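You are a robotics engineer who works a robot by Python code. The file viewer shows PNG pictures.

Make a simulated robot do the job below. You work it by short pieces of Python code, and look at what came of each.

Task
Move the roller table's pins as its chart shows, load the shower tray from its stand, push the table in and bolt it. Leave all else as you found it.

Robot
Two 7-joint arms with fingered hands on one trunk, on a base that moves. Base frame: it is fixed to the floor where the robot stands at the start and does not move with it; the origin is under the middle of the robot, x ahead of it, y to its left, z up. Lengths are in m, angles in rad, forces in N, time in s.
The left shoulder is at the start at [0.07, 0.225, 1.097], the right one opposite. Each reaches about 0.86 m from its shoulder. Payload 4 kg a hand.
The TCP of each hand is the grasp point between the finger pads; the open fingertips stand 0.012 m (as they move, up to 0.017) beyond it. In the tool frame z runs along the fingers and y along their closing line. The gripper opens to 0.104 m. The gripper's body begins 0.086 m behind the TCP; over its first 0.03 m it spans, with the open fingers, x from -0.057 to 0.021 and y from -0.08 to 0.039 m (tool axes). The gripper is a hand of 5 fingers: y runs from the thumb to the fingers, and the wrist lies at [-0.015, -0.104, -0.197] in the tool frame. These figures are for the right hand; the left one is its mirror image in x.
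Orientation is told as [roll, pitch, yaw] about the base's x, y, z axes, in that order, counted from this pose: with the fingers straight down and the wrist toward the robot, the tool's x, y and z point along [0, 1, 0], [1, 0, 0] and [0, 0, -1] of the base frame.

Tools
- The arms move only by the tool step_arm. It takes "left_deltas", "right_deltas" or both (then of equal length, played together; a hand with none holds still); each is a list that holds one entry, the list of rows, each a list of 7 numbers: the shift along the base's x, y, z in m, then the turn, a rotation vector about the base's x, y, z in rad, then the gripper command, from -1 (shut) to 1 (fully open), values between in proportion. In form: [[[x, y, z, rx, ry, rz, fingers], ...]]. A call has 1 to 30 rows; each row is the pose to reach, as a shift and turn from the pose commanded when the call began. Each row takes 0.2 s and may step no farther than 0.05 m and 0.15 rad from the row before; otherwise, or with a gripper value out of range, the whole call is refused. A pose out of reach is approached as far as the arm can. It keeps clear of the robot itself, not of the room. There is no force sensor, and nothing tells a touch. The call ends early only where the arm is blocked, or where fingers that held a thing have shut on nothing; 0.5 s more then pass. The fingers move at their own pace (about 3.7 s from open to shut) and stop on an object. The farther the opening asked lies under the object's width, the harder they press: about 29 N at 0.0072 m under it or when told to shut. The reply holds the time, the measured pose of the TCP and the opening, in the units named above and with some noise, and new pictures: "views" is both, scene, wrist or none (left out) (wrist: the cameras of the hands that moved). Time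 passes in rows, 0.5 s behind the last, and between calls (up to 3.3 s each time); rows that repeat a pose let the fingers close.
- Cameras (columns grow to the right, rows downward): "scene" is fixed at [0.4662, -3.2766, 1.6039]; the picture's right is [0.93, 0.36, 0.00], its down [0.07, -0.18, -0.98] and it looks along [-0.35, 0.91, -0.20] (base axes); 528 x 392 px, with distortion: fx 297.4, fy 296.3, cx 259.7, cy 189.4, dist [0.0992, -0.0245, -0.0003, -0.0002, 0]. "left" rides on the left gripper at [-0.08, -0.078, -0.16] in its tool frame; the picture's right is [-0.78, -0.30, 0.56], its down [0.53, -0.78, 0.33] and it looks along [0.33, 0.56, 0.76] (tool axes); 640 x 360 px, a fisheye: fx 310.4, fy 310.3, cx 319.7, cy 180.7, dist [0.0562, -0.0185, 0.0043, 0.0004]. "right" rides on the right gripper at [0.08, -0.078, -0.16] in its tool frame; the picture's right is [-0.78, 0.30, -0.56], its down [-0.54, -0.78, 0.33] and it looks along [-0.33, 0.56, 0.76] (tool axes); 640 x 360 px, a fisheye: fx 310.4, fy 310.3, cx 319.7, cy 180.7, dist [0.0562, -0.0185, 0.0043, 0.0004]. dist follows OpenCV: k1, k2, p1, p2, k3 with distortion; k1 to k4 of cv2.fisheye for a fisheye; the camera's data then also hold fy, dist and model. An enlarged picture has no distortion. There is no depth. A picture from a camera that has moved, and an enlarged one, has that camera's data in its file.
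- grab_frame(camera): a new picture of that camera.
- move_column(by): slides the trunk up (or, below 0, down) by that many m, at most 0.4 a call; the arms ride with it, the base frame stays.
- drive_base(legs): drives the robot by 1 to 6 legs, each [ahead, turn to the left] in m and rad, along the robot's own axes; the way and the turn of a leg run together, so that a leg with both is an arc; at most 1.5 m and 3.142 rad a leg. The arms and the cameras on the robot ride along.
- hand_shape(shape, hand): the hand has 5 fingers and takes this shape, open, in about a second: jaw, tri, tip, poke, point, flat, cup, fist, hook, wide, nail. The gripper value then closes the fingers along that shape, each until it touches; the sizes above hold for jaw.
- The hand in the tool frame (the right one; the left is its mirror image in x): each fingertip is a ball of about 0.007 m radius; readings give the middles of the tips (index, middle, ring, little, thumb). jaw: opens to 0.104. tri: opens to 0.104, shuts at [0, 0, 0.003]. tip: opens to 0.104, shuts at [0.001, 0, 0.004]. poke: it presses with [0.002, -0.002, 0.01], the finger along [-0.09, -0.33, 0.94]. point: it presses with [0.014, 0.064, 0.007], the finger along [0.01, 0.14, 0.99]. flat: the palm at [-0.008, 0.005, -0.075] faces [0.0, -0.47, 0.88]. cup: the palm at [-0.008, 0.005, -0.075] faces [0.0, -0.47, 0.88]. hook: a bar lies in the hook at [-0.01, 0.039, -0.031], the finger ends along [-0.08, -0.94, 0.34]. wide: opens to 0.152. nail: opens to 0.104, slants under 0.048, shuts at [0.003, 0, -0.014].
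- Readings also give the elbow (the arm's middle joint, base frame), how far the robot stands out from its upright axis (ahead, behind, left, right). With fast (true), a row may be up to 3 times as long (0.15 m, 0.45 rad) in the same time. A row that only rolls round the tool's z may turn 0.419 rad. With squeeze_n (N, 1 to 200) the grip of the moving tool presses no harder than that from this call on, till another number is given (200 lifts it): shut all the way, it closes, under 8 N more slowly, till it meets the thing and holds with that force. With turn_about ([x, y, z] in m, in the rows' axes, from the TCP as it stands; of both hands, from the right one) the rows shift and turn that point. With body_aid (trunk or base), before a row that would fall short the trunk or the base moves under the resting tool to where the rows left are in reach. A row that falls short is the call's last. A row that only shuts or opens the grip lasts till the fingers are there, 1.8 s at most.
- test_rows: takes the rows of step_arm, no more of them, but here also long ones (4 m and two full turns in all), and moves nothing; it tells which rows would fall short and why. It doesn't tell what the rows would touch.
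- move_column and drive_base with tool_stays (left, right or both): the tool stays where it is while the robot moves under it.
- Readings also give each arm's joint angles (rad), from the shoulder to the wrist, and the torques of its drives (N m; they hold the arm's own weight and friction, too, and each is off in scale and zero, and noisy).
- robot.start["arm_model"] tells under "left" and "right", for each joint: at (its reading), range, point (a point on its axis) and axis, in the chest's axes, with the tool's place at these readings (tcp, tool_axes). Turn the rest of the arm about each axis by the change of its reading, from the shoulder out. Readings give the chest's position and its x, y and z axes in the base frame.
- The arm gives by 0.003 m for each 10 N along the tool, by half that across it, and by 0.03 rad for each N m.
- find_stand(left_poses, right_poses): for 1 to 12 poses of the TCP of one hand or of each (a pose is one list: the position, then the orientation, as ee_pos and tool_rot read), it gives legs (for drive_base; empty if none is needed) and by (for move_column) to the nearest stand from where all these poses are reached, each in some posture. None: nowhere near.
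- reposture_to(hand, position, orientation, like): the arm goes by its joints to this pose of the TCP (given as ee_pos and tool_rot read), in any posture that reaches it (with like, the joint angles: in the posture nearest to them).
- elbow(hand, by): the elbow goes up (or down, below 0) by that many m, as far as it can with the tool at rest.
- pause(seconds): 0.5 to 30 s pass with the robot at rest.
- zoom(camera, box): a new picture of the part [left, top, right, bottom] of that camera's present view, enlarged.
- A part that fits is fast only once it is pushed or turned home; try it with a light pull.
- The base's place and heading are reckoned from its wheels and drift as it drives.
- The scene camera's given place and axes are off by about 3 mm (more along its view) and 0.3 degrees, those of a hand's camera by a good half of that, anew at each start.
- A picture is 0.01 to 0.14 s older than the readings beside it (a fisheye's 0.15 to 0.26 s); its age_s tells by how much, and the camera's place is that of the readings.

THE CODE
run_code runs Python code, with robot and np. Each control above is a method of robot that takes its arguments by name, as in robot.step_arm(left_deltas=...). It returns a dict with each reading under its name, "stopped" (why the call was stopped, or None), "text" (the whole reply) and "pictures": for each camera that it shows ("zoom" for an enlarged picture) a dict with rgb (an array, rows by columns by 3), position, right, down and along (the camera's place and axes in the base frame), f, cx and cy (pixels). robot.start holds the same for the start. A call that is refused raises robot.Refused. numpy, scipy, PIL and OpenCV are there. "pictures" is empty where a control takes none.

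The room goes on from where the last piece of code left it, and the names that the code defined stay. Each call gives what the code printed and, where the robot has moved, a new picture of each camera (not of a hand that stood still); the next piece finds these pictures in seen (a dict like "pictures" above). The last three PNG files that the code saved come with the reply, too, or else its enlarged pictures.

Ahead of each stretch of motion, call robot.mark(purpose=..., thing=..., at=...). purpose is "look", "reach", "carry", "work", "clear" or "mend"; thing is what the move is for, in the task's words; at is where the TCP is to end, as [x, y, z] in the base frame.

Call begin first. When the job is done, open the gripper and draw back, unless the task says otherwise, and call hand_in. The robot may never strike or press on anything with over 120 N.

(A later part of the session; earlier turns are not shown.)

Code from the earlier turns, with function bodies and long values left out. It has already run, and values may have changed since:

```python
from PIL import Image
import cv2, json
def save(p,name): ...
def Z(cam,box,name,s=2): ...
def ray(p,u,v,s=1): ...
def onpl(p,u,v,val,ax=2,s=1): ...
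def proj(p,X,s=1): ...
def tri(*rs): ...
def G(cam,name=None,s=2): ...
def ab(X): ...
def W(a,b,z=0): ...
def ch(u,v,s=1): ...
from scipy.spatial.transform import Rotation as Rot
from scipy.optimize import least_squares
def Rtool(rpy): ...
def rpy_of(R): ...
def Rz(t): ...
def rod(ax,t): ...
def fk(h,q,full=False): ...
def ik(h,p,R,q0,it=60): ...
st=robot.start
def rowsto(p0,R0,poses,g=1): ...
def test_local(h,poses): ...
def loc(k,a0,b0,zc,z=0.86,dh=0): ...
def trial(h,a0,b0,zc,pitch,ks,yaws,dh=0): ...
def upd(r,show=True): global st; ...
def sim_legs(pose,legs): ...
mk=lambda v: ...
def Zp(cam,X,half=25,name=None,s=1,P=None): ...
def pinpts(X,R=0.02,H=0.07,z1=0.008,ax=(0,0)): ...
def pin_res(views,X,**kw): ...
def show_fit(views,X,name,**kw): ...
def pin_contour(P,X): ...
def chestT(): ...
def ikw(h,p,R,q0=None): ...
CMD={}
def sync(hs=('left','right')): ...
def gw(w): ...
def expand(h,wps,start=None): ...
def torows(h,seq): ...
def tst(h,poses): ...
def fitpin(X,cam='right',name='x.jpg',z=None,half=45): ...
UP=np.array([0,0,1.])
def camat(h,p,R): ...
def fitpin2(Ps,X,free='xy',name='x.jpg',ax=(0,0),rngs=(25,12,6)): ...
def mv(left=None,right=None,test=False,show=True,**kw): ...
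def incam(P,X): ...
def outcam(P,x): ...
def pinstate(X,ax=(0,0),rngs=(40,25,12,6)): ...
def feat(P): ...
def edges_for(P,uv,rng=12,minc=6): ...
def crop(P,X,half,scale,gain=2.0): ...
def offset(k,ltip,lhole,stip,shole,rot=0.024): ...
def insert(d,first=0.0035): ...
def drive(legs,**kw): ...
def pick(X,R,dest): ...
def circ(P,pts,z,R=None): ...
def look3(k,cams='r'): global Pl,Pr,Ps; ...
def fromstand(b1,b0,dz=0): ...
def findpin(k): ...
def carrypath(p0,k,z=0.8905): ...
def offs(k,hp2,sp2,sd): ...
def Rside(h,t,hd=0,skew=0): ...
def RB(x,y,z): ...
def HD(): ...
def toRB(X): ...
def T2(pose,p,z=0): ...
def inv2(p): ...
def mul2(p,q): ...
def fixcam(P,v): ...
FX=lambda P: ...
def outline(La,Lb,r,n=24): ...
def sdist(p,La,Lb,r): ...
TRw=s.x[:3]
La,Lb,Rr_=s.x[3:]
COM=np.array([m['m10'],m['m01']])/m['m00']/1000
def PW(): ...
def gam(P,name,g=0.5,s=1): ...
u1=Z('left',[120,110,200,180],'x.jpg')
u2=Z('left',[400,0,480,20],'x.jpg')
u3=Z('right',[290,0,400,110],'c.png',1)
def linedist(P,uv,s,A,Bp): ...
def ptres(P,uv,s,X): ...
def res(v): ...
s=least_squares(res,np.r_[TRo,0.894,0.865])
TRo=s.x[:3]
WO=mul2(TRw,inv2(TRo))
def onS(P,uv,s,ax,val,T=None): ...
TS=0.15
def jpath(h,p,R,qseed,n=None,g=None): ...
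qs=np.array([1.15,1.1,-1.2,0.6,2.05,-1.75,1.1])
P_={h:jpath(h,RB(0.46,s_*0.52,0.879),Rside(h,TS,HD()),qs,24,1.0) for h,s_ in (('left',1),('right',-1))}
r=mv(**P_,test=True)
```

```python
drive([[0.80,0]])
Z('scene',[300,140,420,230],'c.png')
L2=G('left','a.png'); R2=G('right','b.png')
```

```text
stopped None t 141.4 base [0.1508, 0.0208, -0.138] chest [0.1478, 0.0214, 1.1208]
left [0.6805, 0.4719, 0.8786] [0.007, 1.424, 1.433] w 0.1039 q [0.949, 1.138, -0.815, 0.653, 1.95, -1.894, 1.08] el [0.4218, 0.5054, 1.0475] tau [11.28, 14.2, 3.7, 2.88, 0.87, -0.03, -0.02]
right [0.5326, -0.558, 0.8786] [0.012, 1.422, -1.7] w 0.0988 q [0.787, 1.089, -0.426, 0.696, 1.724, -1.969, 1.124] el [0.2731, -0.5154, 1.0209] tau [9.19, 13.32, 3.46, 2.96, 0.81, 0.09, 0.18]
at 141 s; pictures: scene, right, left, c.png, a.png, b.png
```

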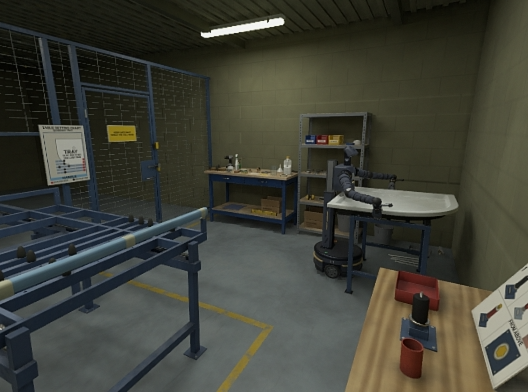

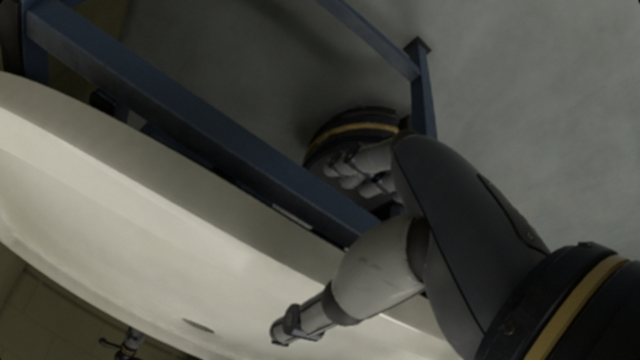

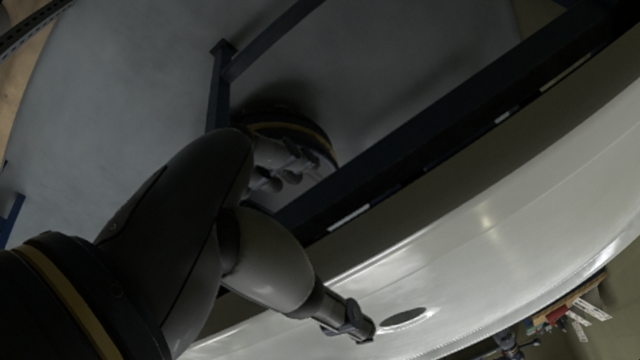

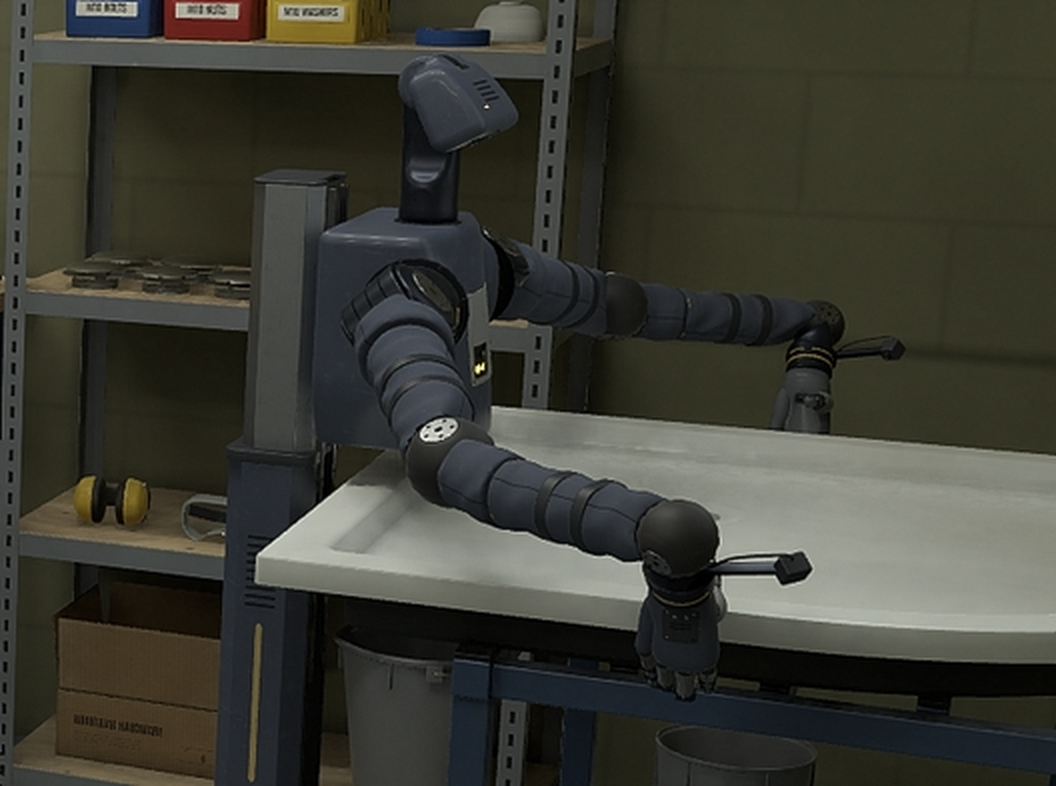

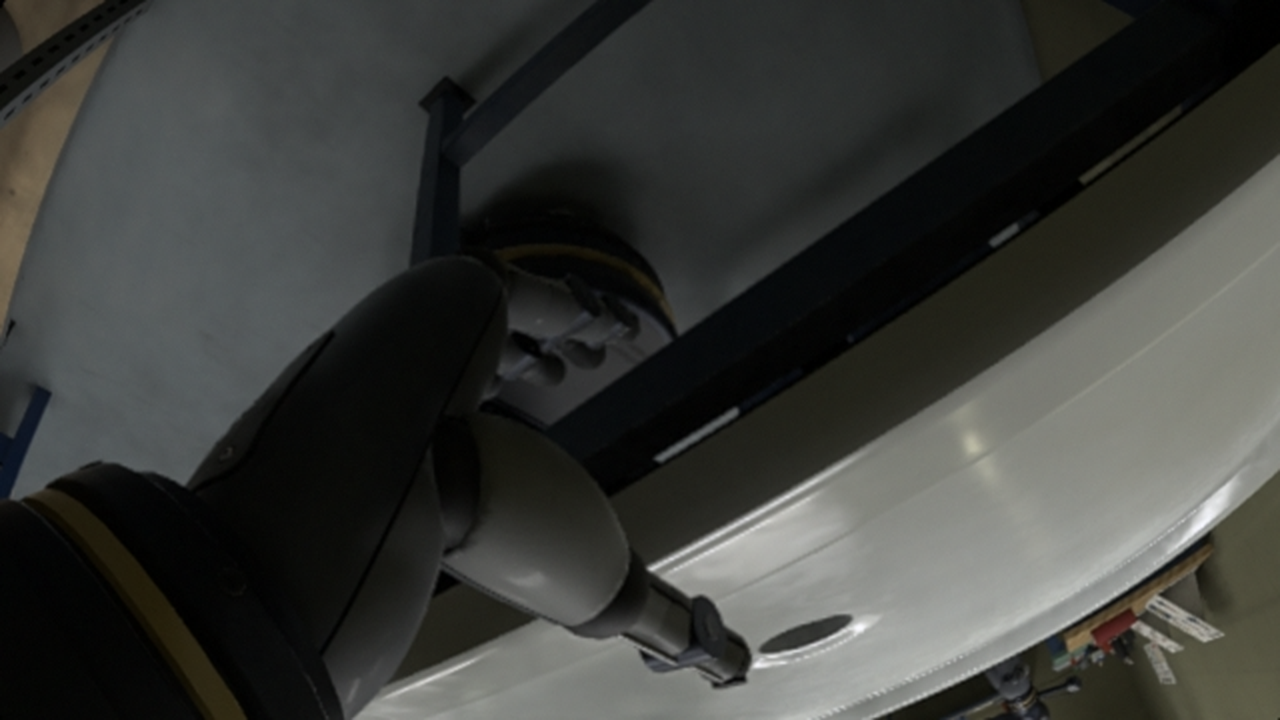

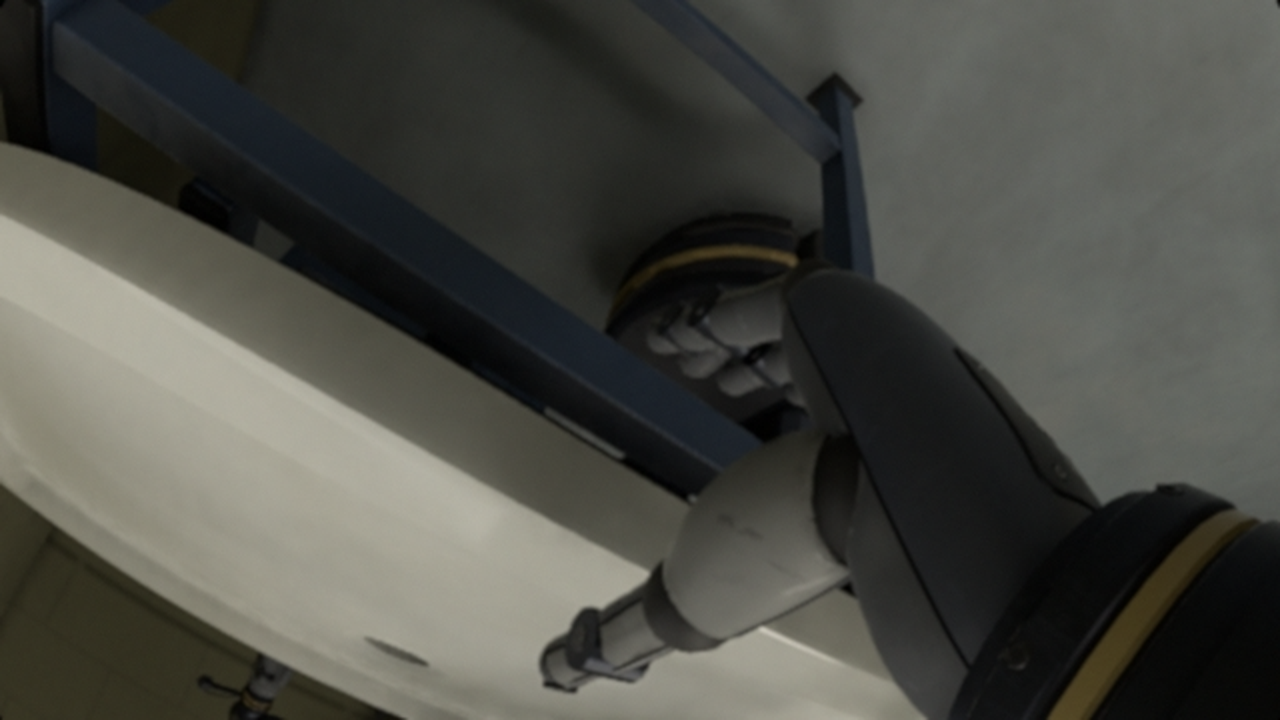

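```python
HT=0.0945; HS=0.063; DR=np.array([0.3623,-0.3702,0.048])
def dense_outline(step=0.01,inset=0.0):
    o=outline(La-2*inset,Lb-2*inset,Rr_-inset,80)+[inset,-inset]; L=np.r_[0,np.cumsum(np.linalg.norm(np.diff(o,axis=0),axis=1))]; s=np.arange(0,L[-1],step)
    return np.stack([np.interp(s,L,o[:,0]),np.interp(s,L,o[:,1])],1)
DO=dense_outline(0.002); DOt=dense_outline(0.002,0.0015)
C3=np.array([COM[0],COM[1],0])
def TX(v,p):   # v: com xyz(base bottom), roll,pitch,yaw
    return Rot.from_euler('xyz',v[3:6]).apply(np.array(p,float)-C3)+v[:3]
def curve(kind):
    if kind=='d':
        a=np.linspace(0,2*np.pi,200); return DR+0.045*np.stack([np.cos(a),np.sin(a),0*a],1)
    return np.c_[DO,np.full(len(DO),HS)] if kind=='s' else np.c_[DOt,np.full(len(DOt),HT)]
def raycurve(o,d,C):
    X=C-o; t=X@d; E=X-np.outer(t,d); i=np.argmin(np.linalg.norm(E,axis=1)+1e3*(t<0)); i=min(max(i,1),len(C)-2)
    n=np.cross(d,C[i+1]-C[i-1]); n/=np.linalg.norm(n); return E[i]@n/(0.001+0.003*t[i])
def fit_tray(v0,obs,free=range(6),pts=()):
    rs=[(ray(P,*uv,s),k) for P,s,k,uvs in obs for uv in uvs]; free=list(free)
    def res(w):
        v=np.array(v0,float); v[free]=w; Cs={k:TX(v,curve(k)) for k in 'std'}
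        r=[raycurve(o,d,Cs[k]) for (o,d),k in rs]
        for P,s,uv,X in pts: Xw=TX(v,X); r+=list(ptres(P,uv,s,Xw)/(0.001+0.003*np.linalg.norm(Xw-P['position'])))
        return np.array(r)
    s=least_squares(res,np.array(v0,float)[free],loss='soft_l1',x_scale=0.01,diff_step=1e-6); v=np.array(v0,float); v[free]=s.x; return v,s.fun
def overlay(P,v,g=0.6,s=1):
    im=(255*(np.asarray(P['rgb'])/255.)**g).astype(np.uint8); im=cv2.resize(im,None,fx=s,fy=s,interpolation=cv2.INTER_CUBIC)
    for k,col in (('s',(255,0,0)),('t',(0,255,0)),('d',(0,255,255))):
        X=TX(v,curve(k))[::5]; X=X[(X-P['position'])@P['along']>0.02]
        for u in proj(P,X,s):
            if np.abs(u).max()<1e4: cv2.circle(im,tuple(int(x) for x in u.round()),1,col,-1)
    return im
v0=np.r_[T2(TRo,COM,0.80),0,0,TRo[2]]
obs=[(L2,2,'s',[(612,497),(660,464),(852,346),(1085,187),(1278,42)]),(R2,2,'s',[(0,141),(178,207),(425,342),(622,461),(690,503)]),(L2,2,'t',[(1278,476),(1050,640),(880,718)]),(R2,2,'t',[(0,484),(250,645),(400,718)])]
pts=[(L2,2,(809,640),DR),(R2,2,(393,654),DR)]
vT,fun=fit_tray(v0,obs,[0,1,5],pts); print(v0,vT,fun.round(1),toRB(vT[:3]),vT[5]-HD())
print(fit_tray(v0,obs,range(6),pts)[0])
Image.fromarray(np.vstack([overlay(L2,vT,s=2),overlay(R2,vT,s=2)])).save('a.png')
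```

```text
[ 0.6457 -0.0232  0.8     0.      0.     -0.1361] [ 0.6415 -0.0247  0.8     0.      0.     -0.1323] [ 0.1  0.8  0.2  0.  -0.3 -1.3 -0.1  0.4  0.7  0.4  2.1  1.8  0.6  0.7 -0.6  0.2 -1.6  0.7  0.4  0.9  0.1 -0.1] [0.4923 0.0224 0.8   ] 0.0056574297858560385
[ 0.6424 -0.0276  0.8003 -0.0039 -0.007  -0.1226]
at 141 s; pictures: a.png
```

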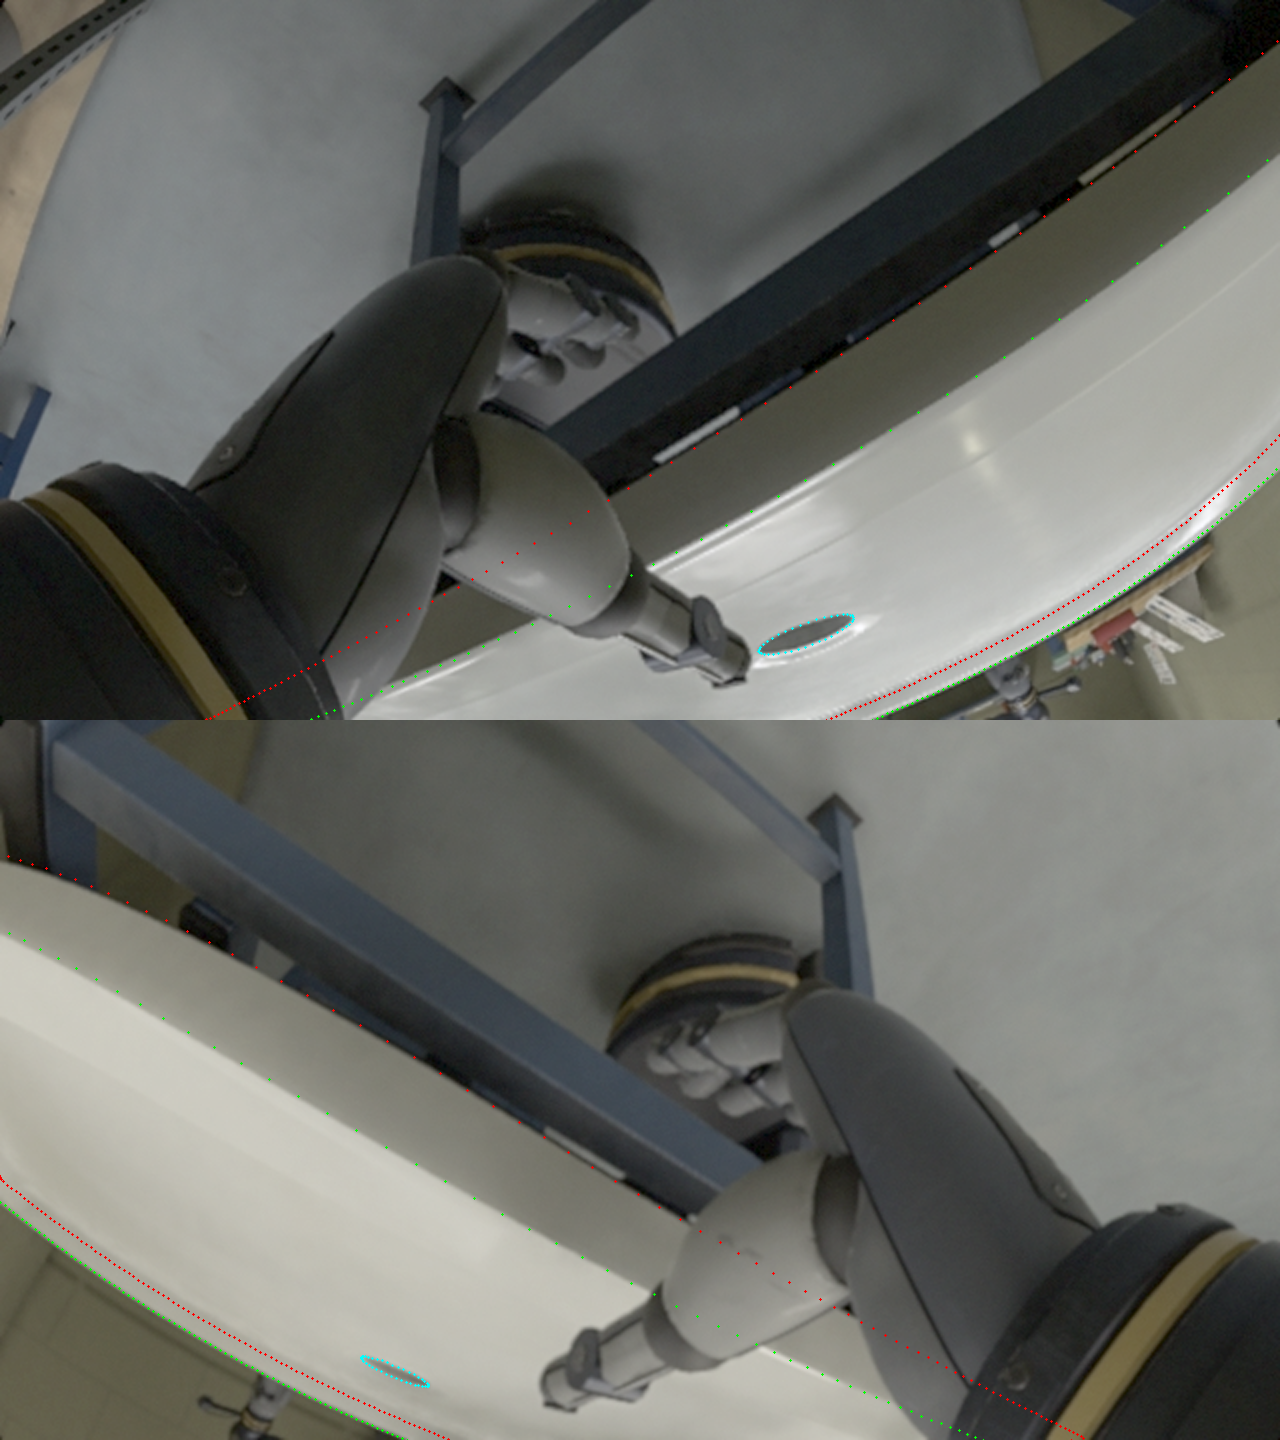

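```python
hdg=vT[5]
GP={'left':TX(vT,[COM[0]+0.025,-0.045,0.083]),'right':TX(vT,[COM[0]+0.025,-Lb+0.046,0.083])}
P_={h:[(GP[h],Rside(h,TS,hdg),gw(0.066),5)] for h in GP}
r=mv(**P_,test=True)
if 'short' not in r['text']:
    mv(**P_); tau0={h:np.array(st[h+'_joint torques']) for h in GP}
    mv(left=[(None,None,-1,2)],right=[(None,None,-1,2)],squeeze_n=200)
    for h in GP: print(st[h+'_fingertips'])
def gripviews():
    a=Z('left',[200,100,420,320],'x.jpg'); b=Z('right',[220,100,440,320],'x.jpg')
    Image.fromarray((255*(np.hstack([a['rgb'],b['rgb']])/255.)**0.6).astype(np.uint8)).save('a.png')
gripviews(); Z('scene',[352,180,402,220],'b.png')
```

```text
5 rows: every row is in reach
142.9 left [0.7244, 0.4003, 0.8834] err [1.3 1.3 0.4] rerr [-0.002  0.003 -0.007] w 0.0654 q [0.955, 1.066, -0.791, 0.812, 1.951, -1.794, 1.285] el [0.4363, 0.4911, 1.0323] tau [13.9, 12.1, 4.05, 2.63, 1.27, -0.09, -0.05]
142.9 right [0.6023, -0.502, 0.8818] err [-0.8  0.6 -1.2] rerr [ 0.001 -0.001  0.003] w 0.0663 q [0.88, 0.96, -0.449, 0.759, 1.676, -1.92, 1.279] el [0.3117, -0.4973, 1.0085] tau [11.87, 10.3, 3.91, 3.48, 1.29, 0.13, 0.17]
146.0 left [0.7244, 0.3988, 0.8837] err [ 1.3 -0.2  0.7] rerr [-0.028  0.003 -0.002] w 0.0131 q [0.953, 1.059, -0.785, 0.789, 1.967, -1.805, 1.272] el [0.4378, 0.4897, 1.0326] tau [12.15, 11.04, 3.53, 3.1, 0.18, -0.1, -0.02]
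146.0 right [0.6024, -0.5028, 0.8831] err [-0.7 -0.2  0.1] rerr [ 0.026 -0.01   0.004] w 0.012 q [0.881, 0.953, -0.443, 0.733, 1.688, -1.929, 1.264] el [0.3116, -0.4928, 1.0111] tau [11.94, 9.96, 2.94, 3.78, 0.54, 0.0, 0.25]
[[-0.0064, 0.0123, 0.001], [0.0118, 0.0034, 0.0012], [0.0272, 0.0069, -0.0017], [0.0424, 0.0405, -0.0117], [0.0001, -0.0161, 0.0025]]
[[0.0064, 0.0103, 0.0014], [-0.0112, 0.0022, 0.0013], [-0.0268, 0.007, -0.001], [-0.0434, 0.0416, -0.0116], [0.0014, -0.0164, 0.0031]]
at 146 s; pictures: scene, right, left, a.png, b.png
```

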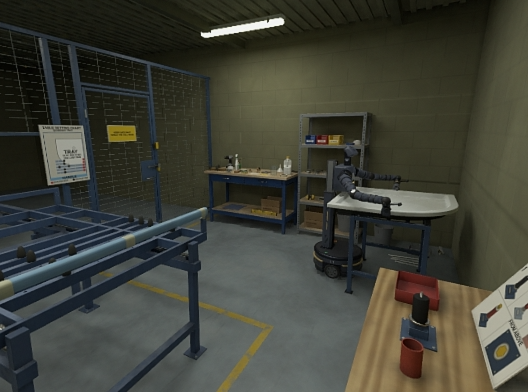

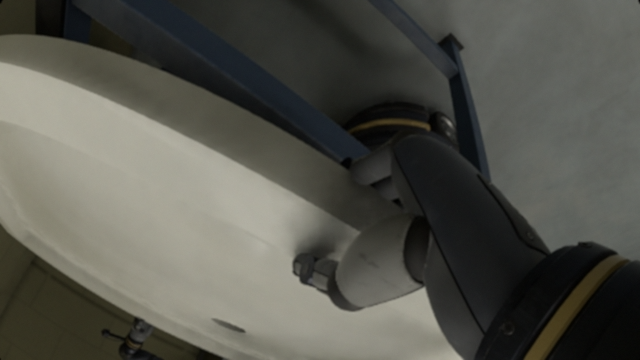

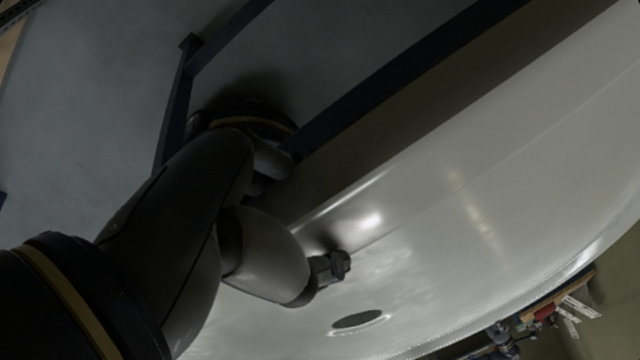

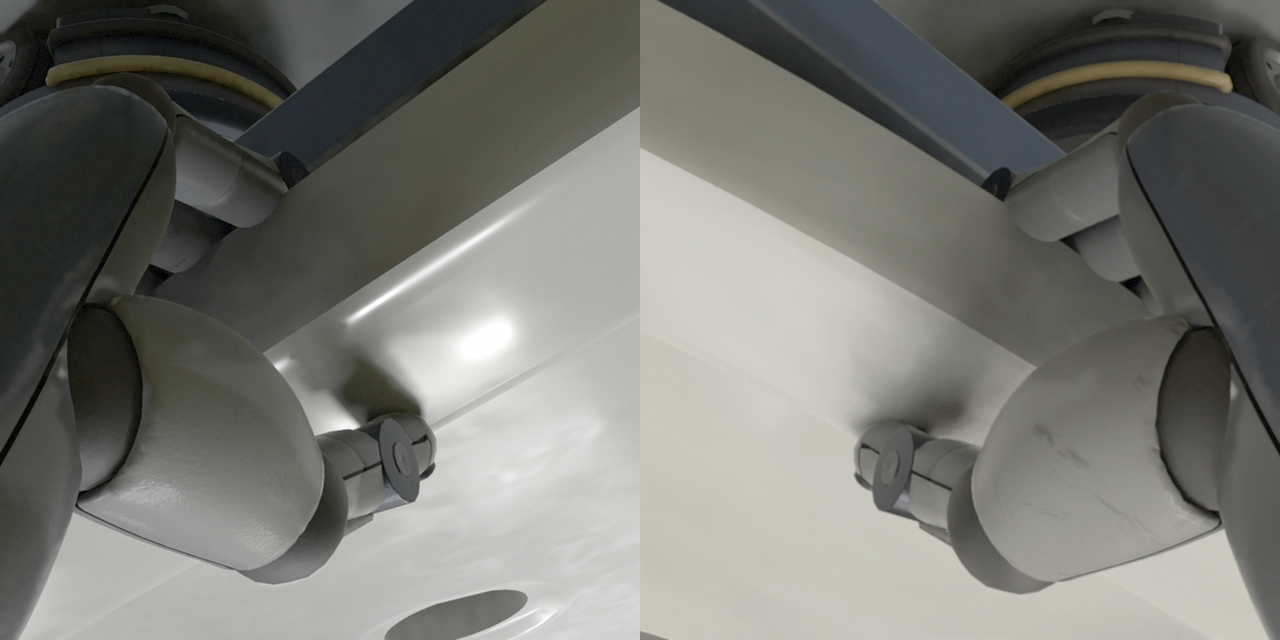

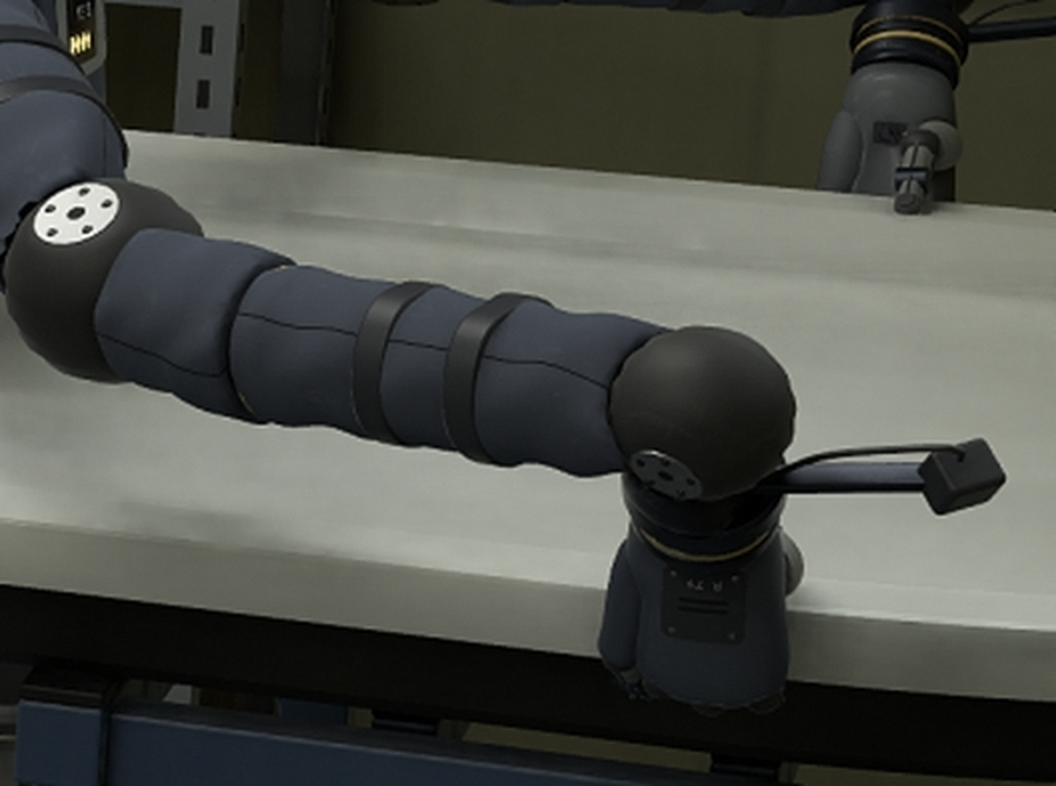

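```python
tau0={h:np.array(st[h+'_joint torques']) for h in GP}
robot.mark(purpose='carry',thing='shower tray',at=list(map(float,T2(TRo,[-0.05,-0.68],0.885))))
upd(robot.move_column(by=0.03)); 
for h in CMD: CMD[h]=(CMD[h][0]+0.03*UP,CMD[h][1],CMD[h][2])
def wrench(h,t0):
    x,Rc,P,Ax=fk(h,np.array(st[h+'_joint angles']),True); J=np.vstack([np.cross(Ax,x-P).T,Ax.T])
    w=np.array([0.5,0.5,0.3,0.3,0.08,0.08,0.05])
    return -np.linalg.lstsq(J.T/w[:,None],(np.array(st[h+'_joint torques'])-t0)/w,rcond=None)[0]
for h in GP: print(h,wrench(h,tau0[h]).round(2),st[h+'_fingertips'])
zs=FX(Z('scene',[318,160,468,240],'b.png'))
vU=vT+[0,0,0.025,0,0,0]
L3=G('left'); R3=G('right'); Image.fromarray(np.vstack([overlay(L3,vU,s=2),overlay(R3,vU,s=2)])).save('a.png')
```

```text
stopped None t 147.0 base [0.1507, 0.0208, -0.138] chest [0.1617, 0.0191, 1.1521]
left [0.7264, 0.4008, 0.8917] [0.128, 1.477, 1.559] w 0.0151 q [0.934, 1.044, -0.808, 0.74, 1.997, -1.798, 1.218] el [0.438, 0.489, 1.0563] tau [34.65, 21.0, 15.61, 8.3, 9.85, -2.06, 0.05]
right [0.6059, -0.5038, 0.8917] [-0.092, 1.476, -1.79] w 0.0142 q [0.862, 0.937, -0.447, 0.684, 1.696, -1.92, 1.216] el [0.3126, -0.4937, 1.0343] tau [32.03, 17.0, 13.56, 12.22, 7.39, -2.53, 0.33]
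left [ 25.32  18.38 -52.26  -2.09   3.27  -6.17] [[-0.0058, 0.0163, 0.001], [0.0104, 0.0077, 0.0035], [0.0275, 0.0127, -0.0004], [0.0421, 0.0473, -0.0138], [-0.0003, -0.0119, 0.0022]]
right [ 13.55 -14.92 -50.49   3.53   0.96   2.89] [[0.0055, 0.0138, 0.0009], [-0.0121, 0.0078, 0.0033], [-0.0269, 0.0135, -0.0003], [-0.0426, 0.048, -0.0137], [0.0005, -0.0124, 0.0024]]
at 147 s; pictures: scene, right, left, b.png, a.png
```

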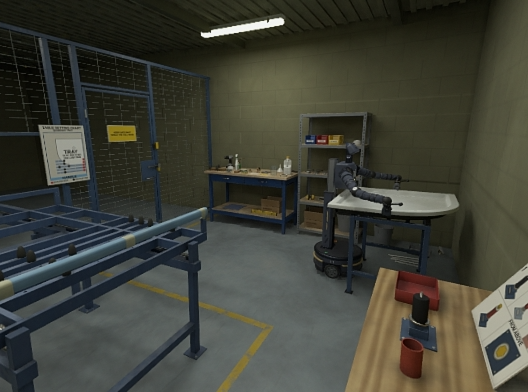

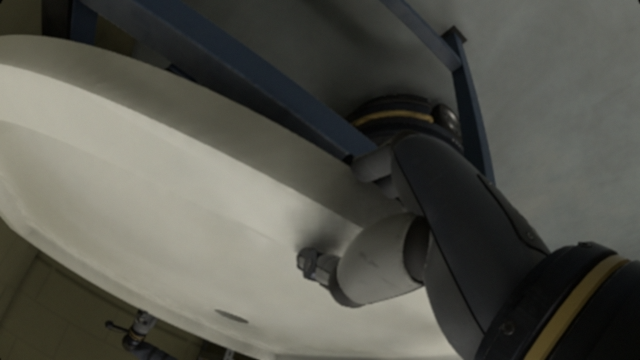

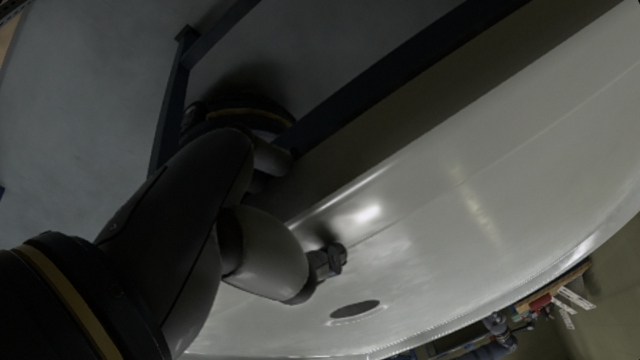

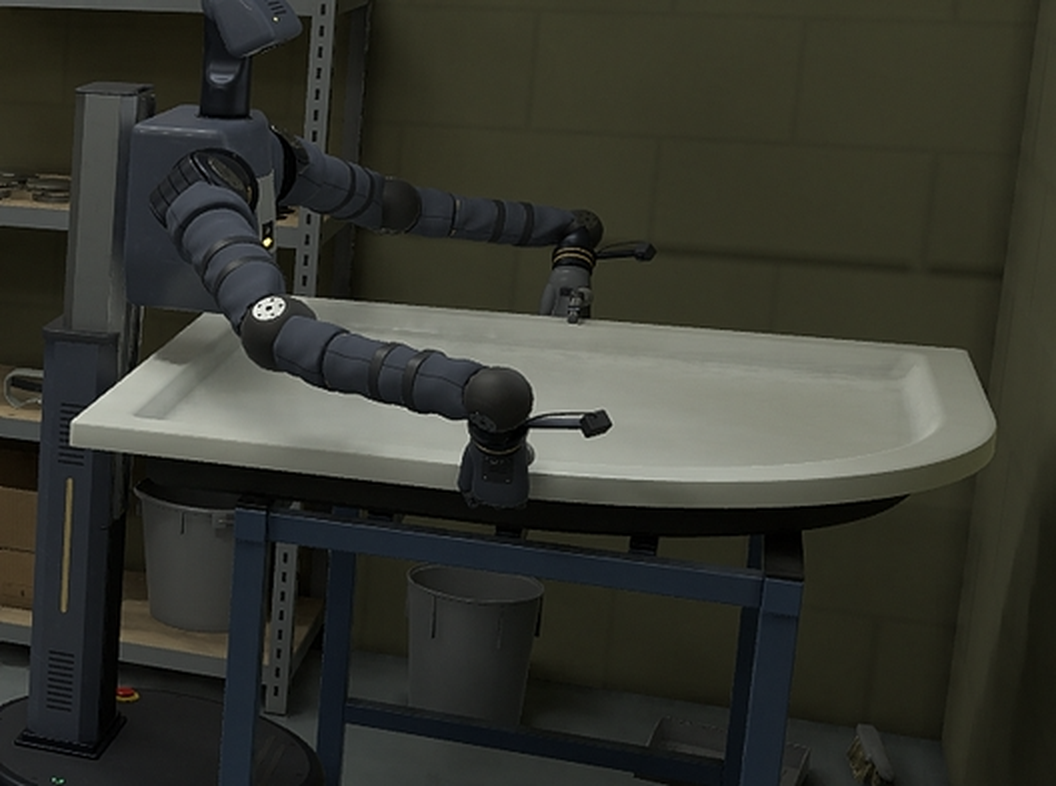

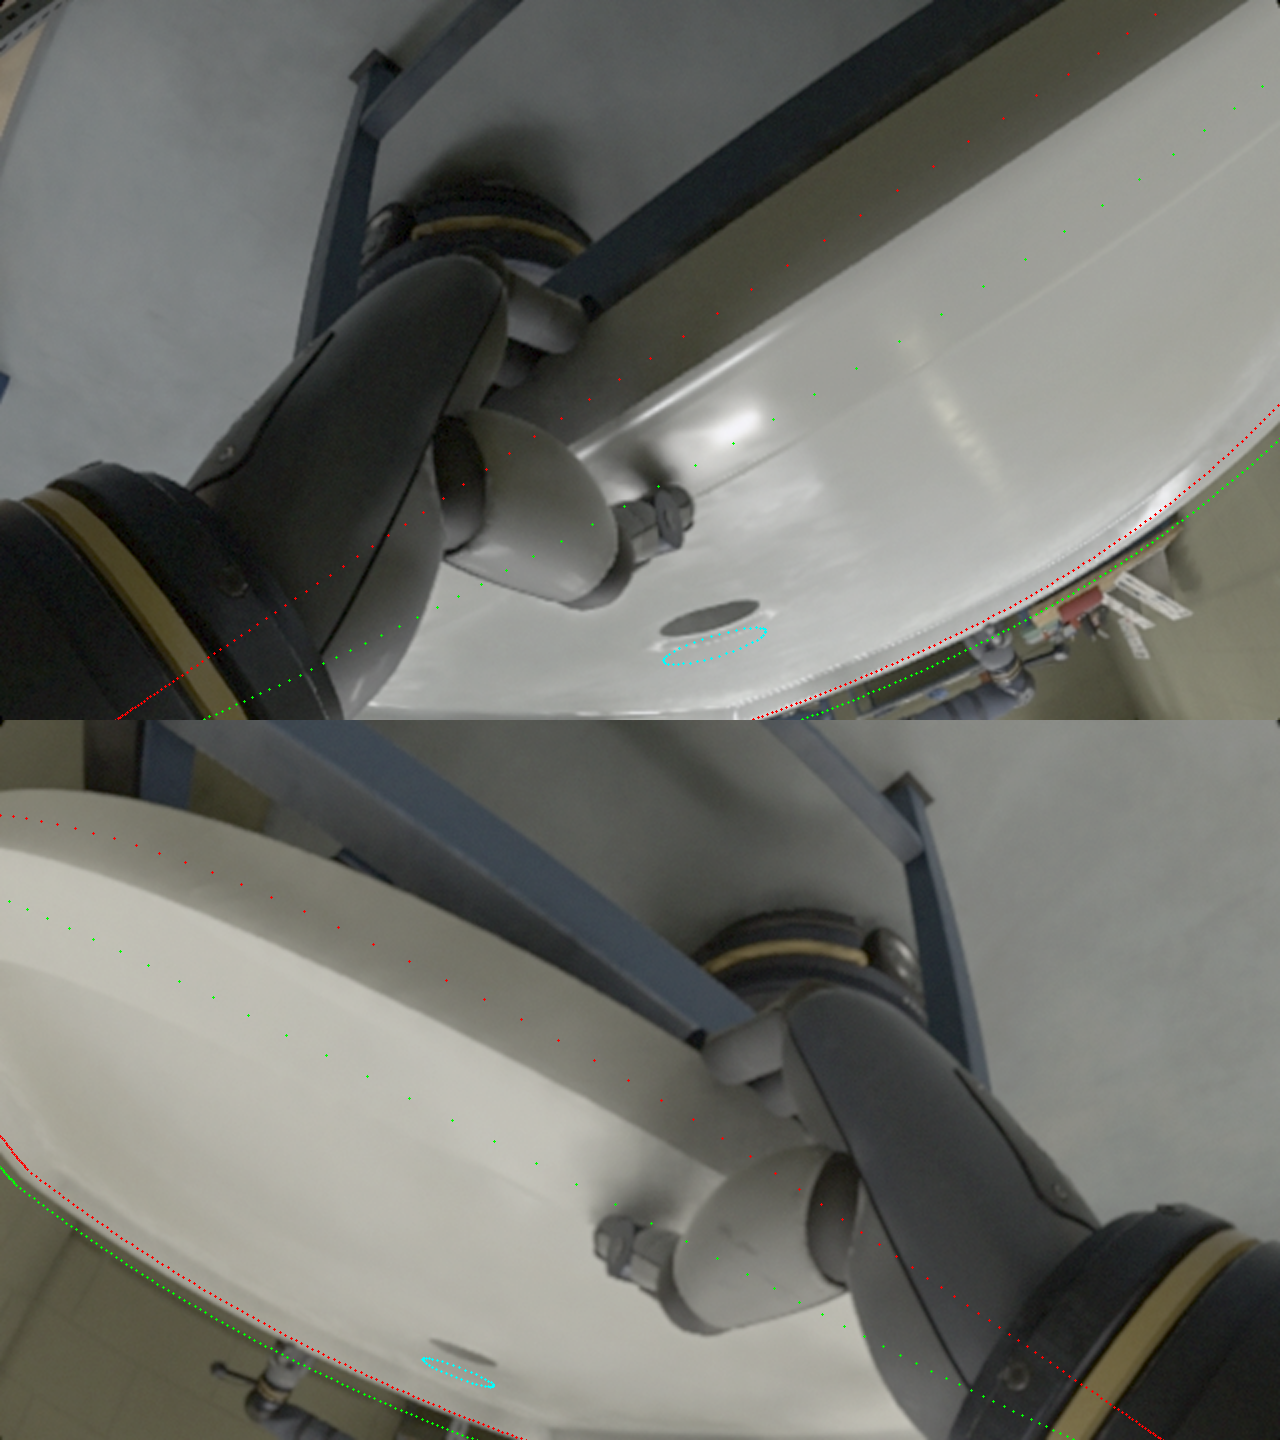

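```python
print(st['chest axes'])
n1=Z('scene',[322,165,412,232],'a.png'); n2=Z('scene',[380,165,470,232],'b.png'); Z('scene',[305,235,375,290],'c.png')
```

```text
[[0.9904, -0.1378, -0.0106], [0.1378, 0.9905, 0.0001], [0.0105, -0.0016, 0.9999]]
at 147 s; pictures: a.png, b.png, c.png
```

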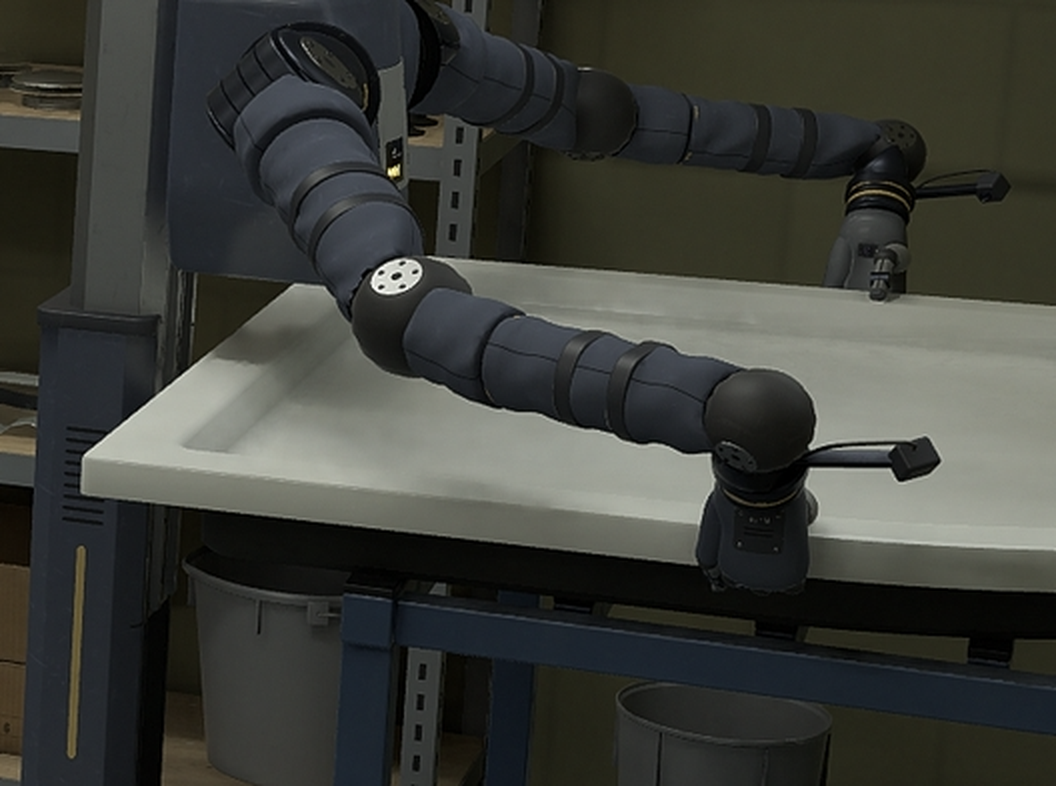

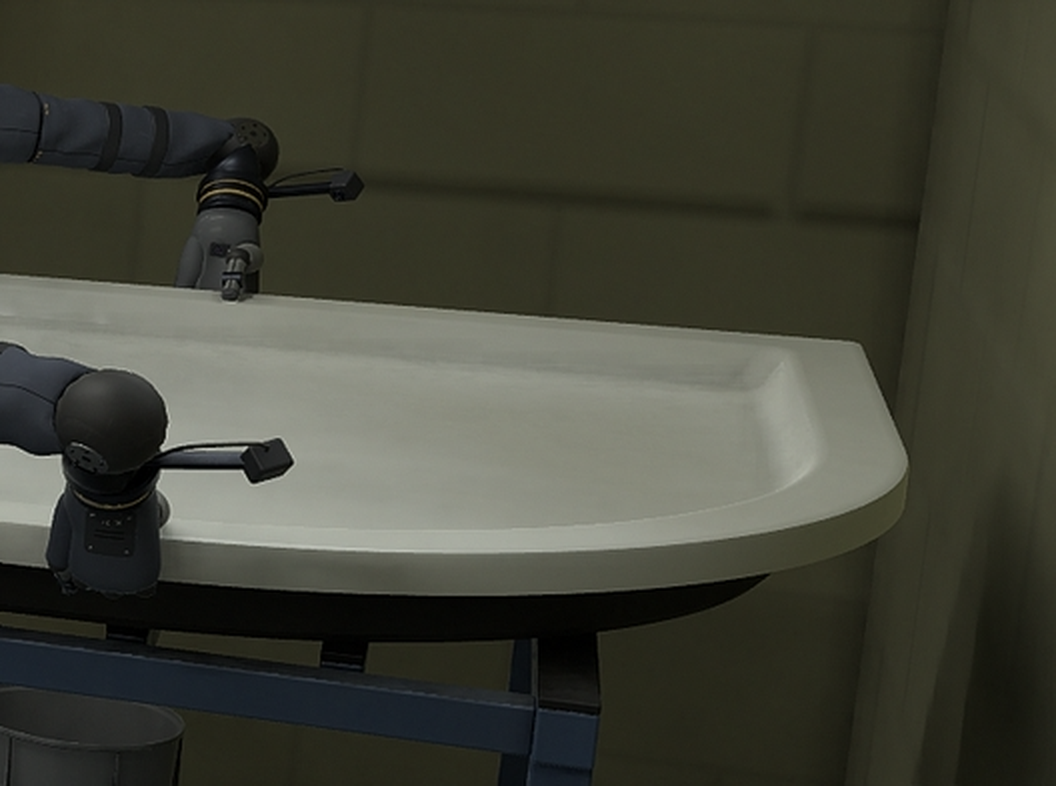

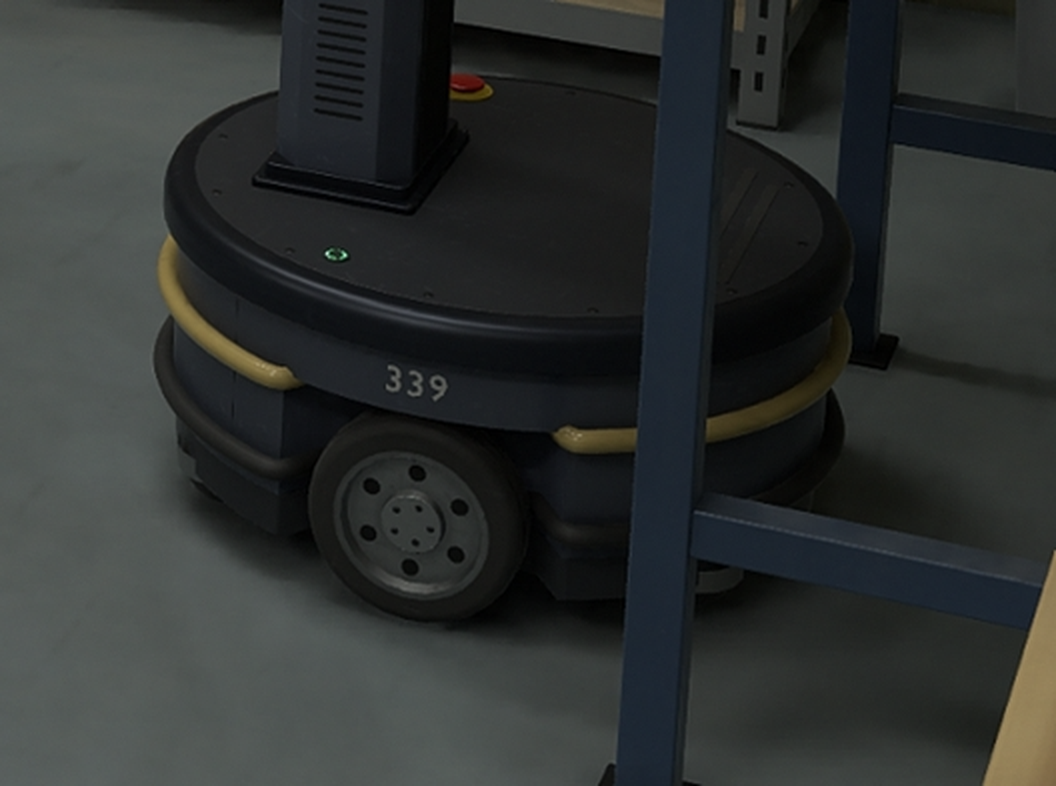

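```python
def column(by,show=True):
    upd(robot.move_column(by=by),show)
    for h in CMD: CMD[h]=(CMD[h][0]+by*UP,CMD[h][1],CMD[h][2])
column(0.06)
for h in GP: print(h,wrench(h,tau0[h]).round(2),st[h+'_fingertips'],Rz(-HD())@Rot.from_matrix(Rtool(st[h+'_tool_rot'])@CMD[h][1].T).as_rotvec())
print(st['chest axes'])
zs=FX(Z('scene',[318,150,468,240],'b.png'))
L3=G('left'); R3=G('right'); Image.fromarray(cv2.resize((255*(np.vstack([L3['rgb'],R3['rgb']])/255.)**0.6).astype(np.uint8),None,fx=2,fy=2,interpolation=cv2.INTER_CUBIC)).save('a.png')
```

```text
stopped the arm was blocked; the commanded pose is now the measured one t 147.9 base [0.1508, 0.0208, -0.138] chest [0.1578, 0.019, 1.1576]
left [0.7217, 0.4006, 0.8891] [0.119, 1.525, 1.549] w 0.0146 q [0.911, 1.021, -0.801, 0.682, 2.023, -1.813, 1.168] el [0.4427, 0.4831, 1.0555] tau [23.85, 19.86, 9.68, 6.24, 5.33, -2.08, -0.03]
right [0.6003, -0.5035, 0.888] [-0.044, 1.516, -1.738] w 0.0137 q [0.864, 0.916, -0.445, 0.616, 1.698, -1.929, 1.161] el [0.3193, -0.4897, 1.0376] tau [22.98, 14.21, 7.69, 8.16, 4.19, -2.63, 0.17]
left [ 31.07  18.85 -34.96  -3.27   3.11  -6.4 ] [[-0.0056, 0.0148, 0.001], [0.0104, 0.0077, 0.0035], [0.027, 0.0113, -0.0007], [0.0421, 0.046, -0.0131], [-0.0029, -0.0108, 0.0007]] [-0.1045  0.0053 -0.008 ]
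right [  3.91  -3.38 -27.82   1.16  -0.49   0.03] [[0.0061, 0.0133, 0.0006], [-0.0121, 0.0078, 0.0033], [-0.0266, 0.0107, -0.0017], [-0.0422, 0.0452, -0.0142], [0.0025, -0.0119, 0.0019]] [0.0952 0.0034 0.009 ]
[[0.9904, -0.138, -0.0077], [0.138, 0.9904, 0.0], [0.0076, -0.0011, 1.0]]
at 148 s; pictures: scene, right, left, b.png, a.png
```

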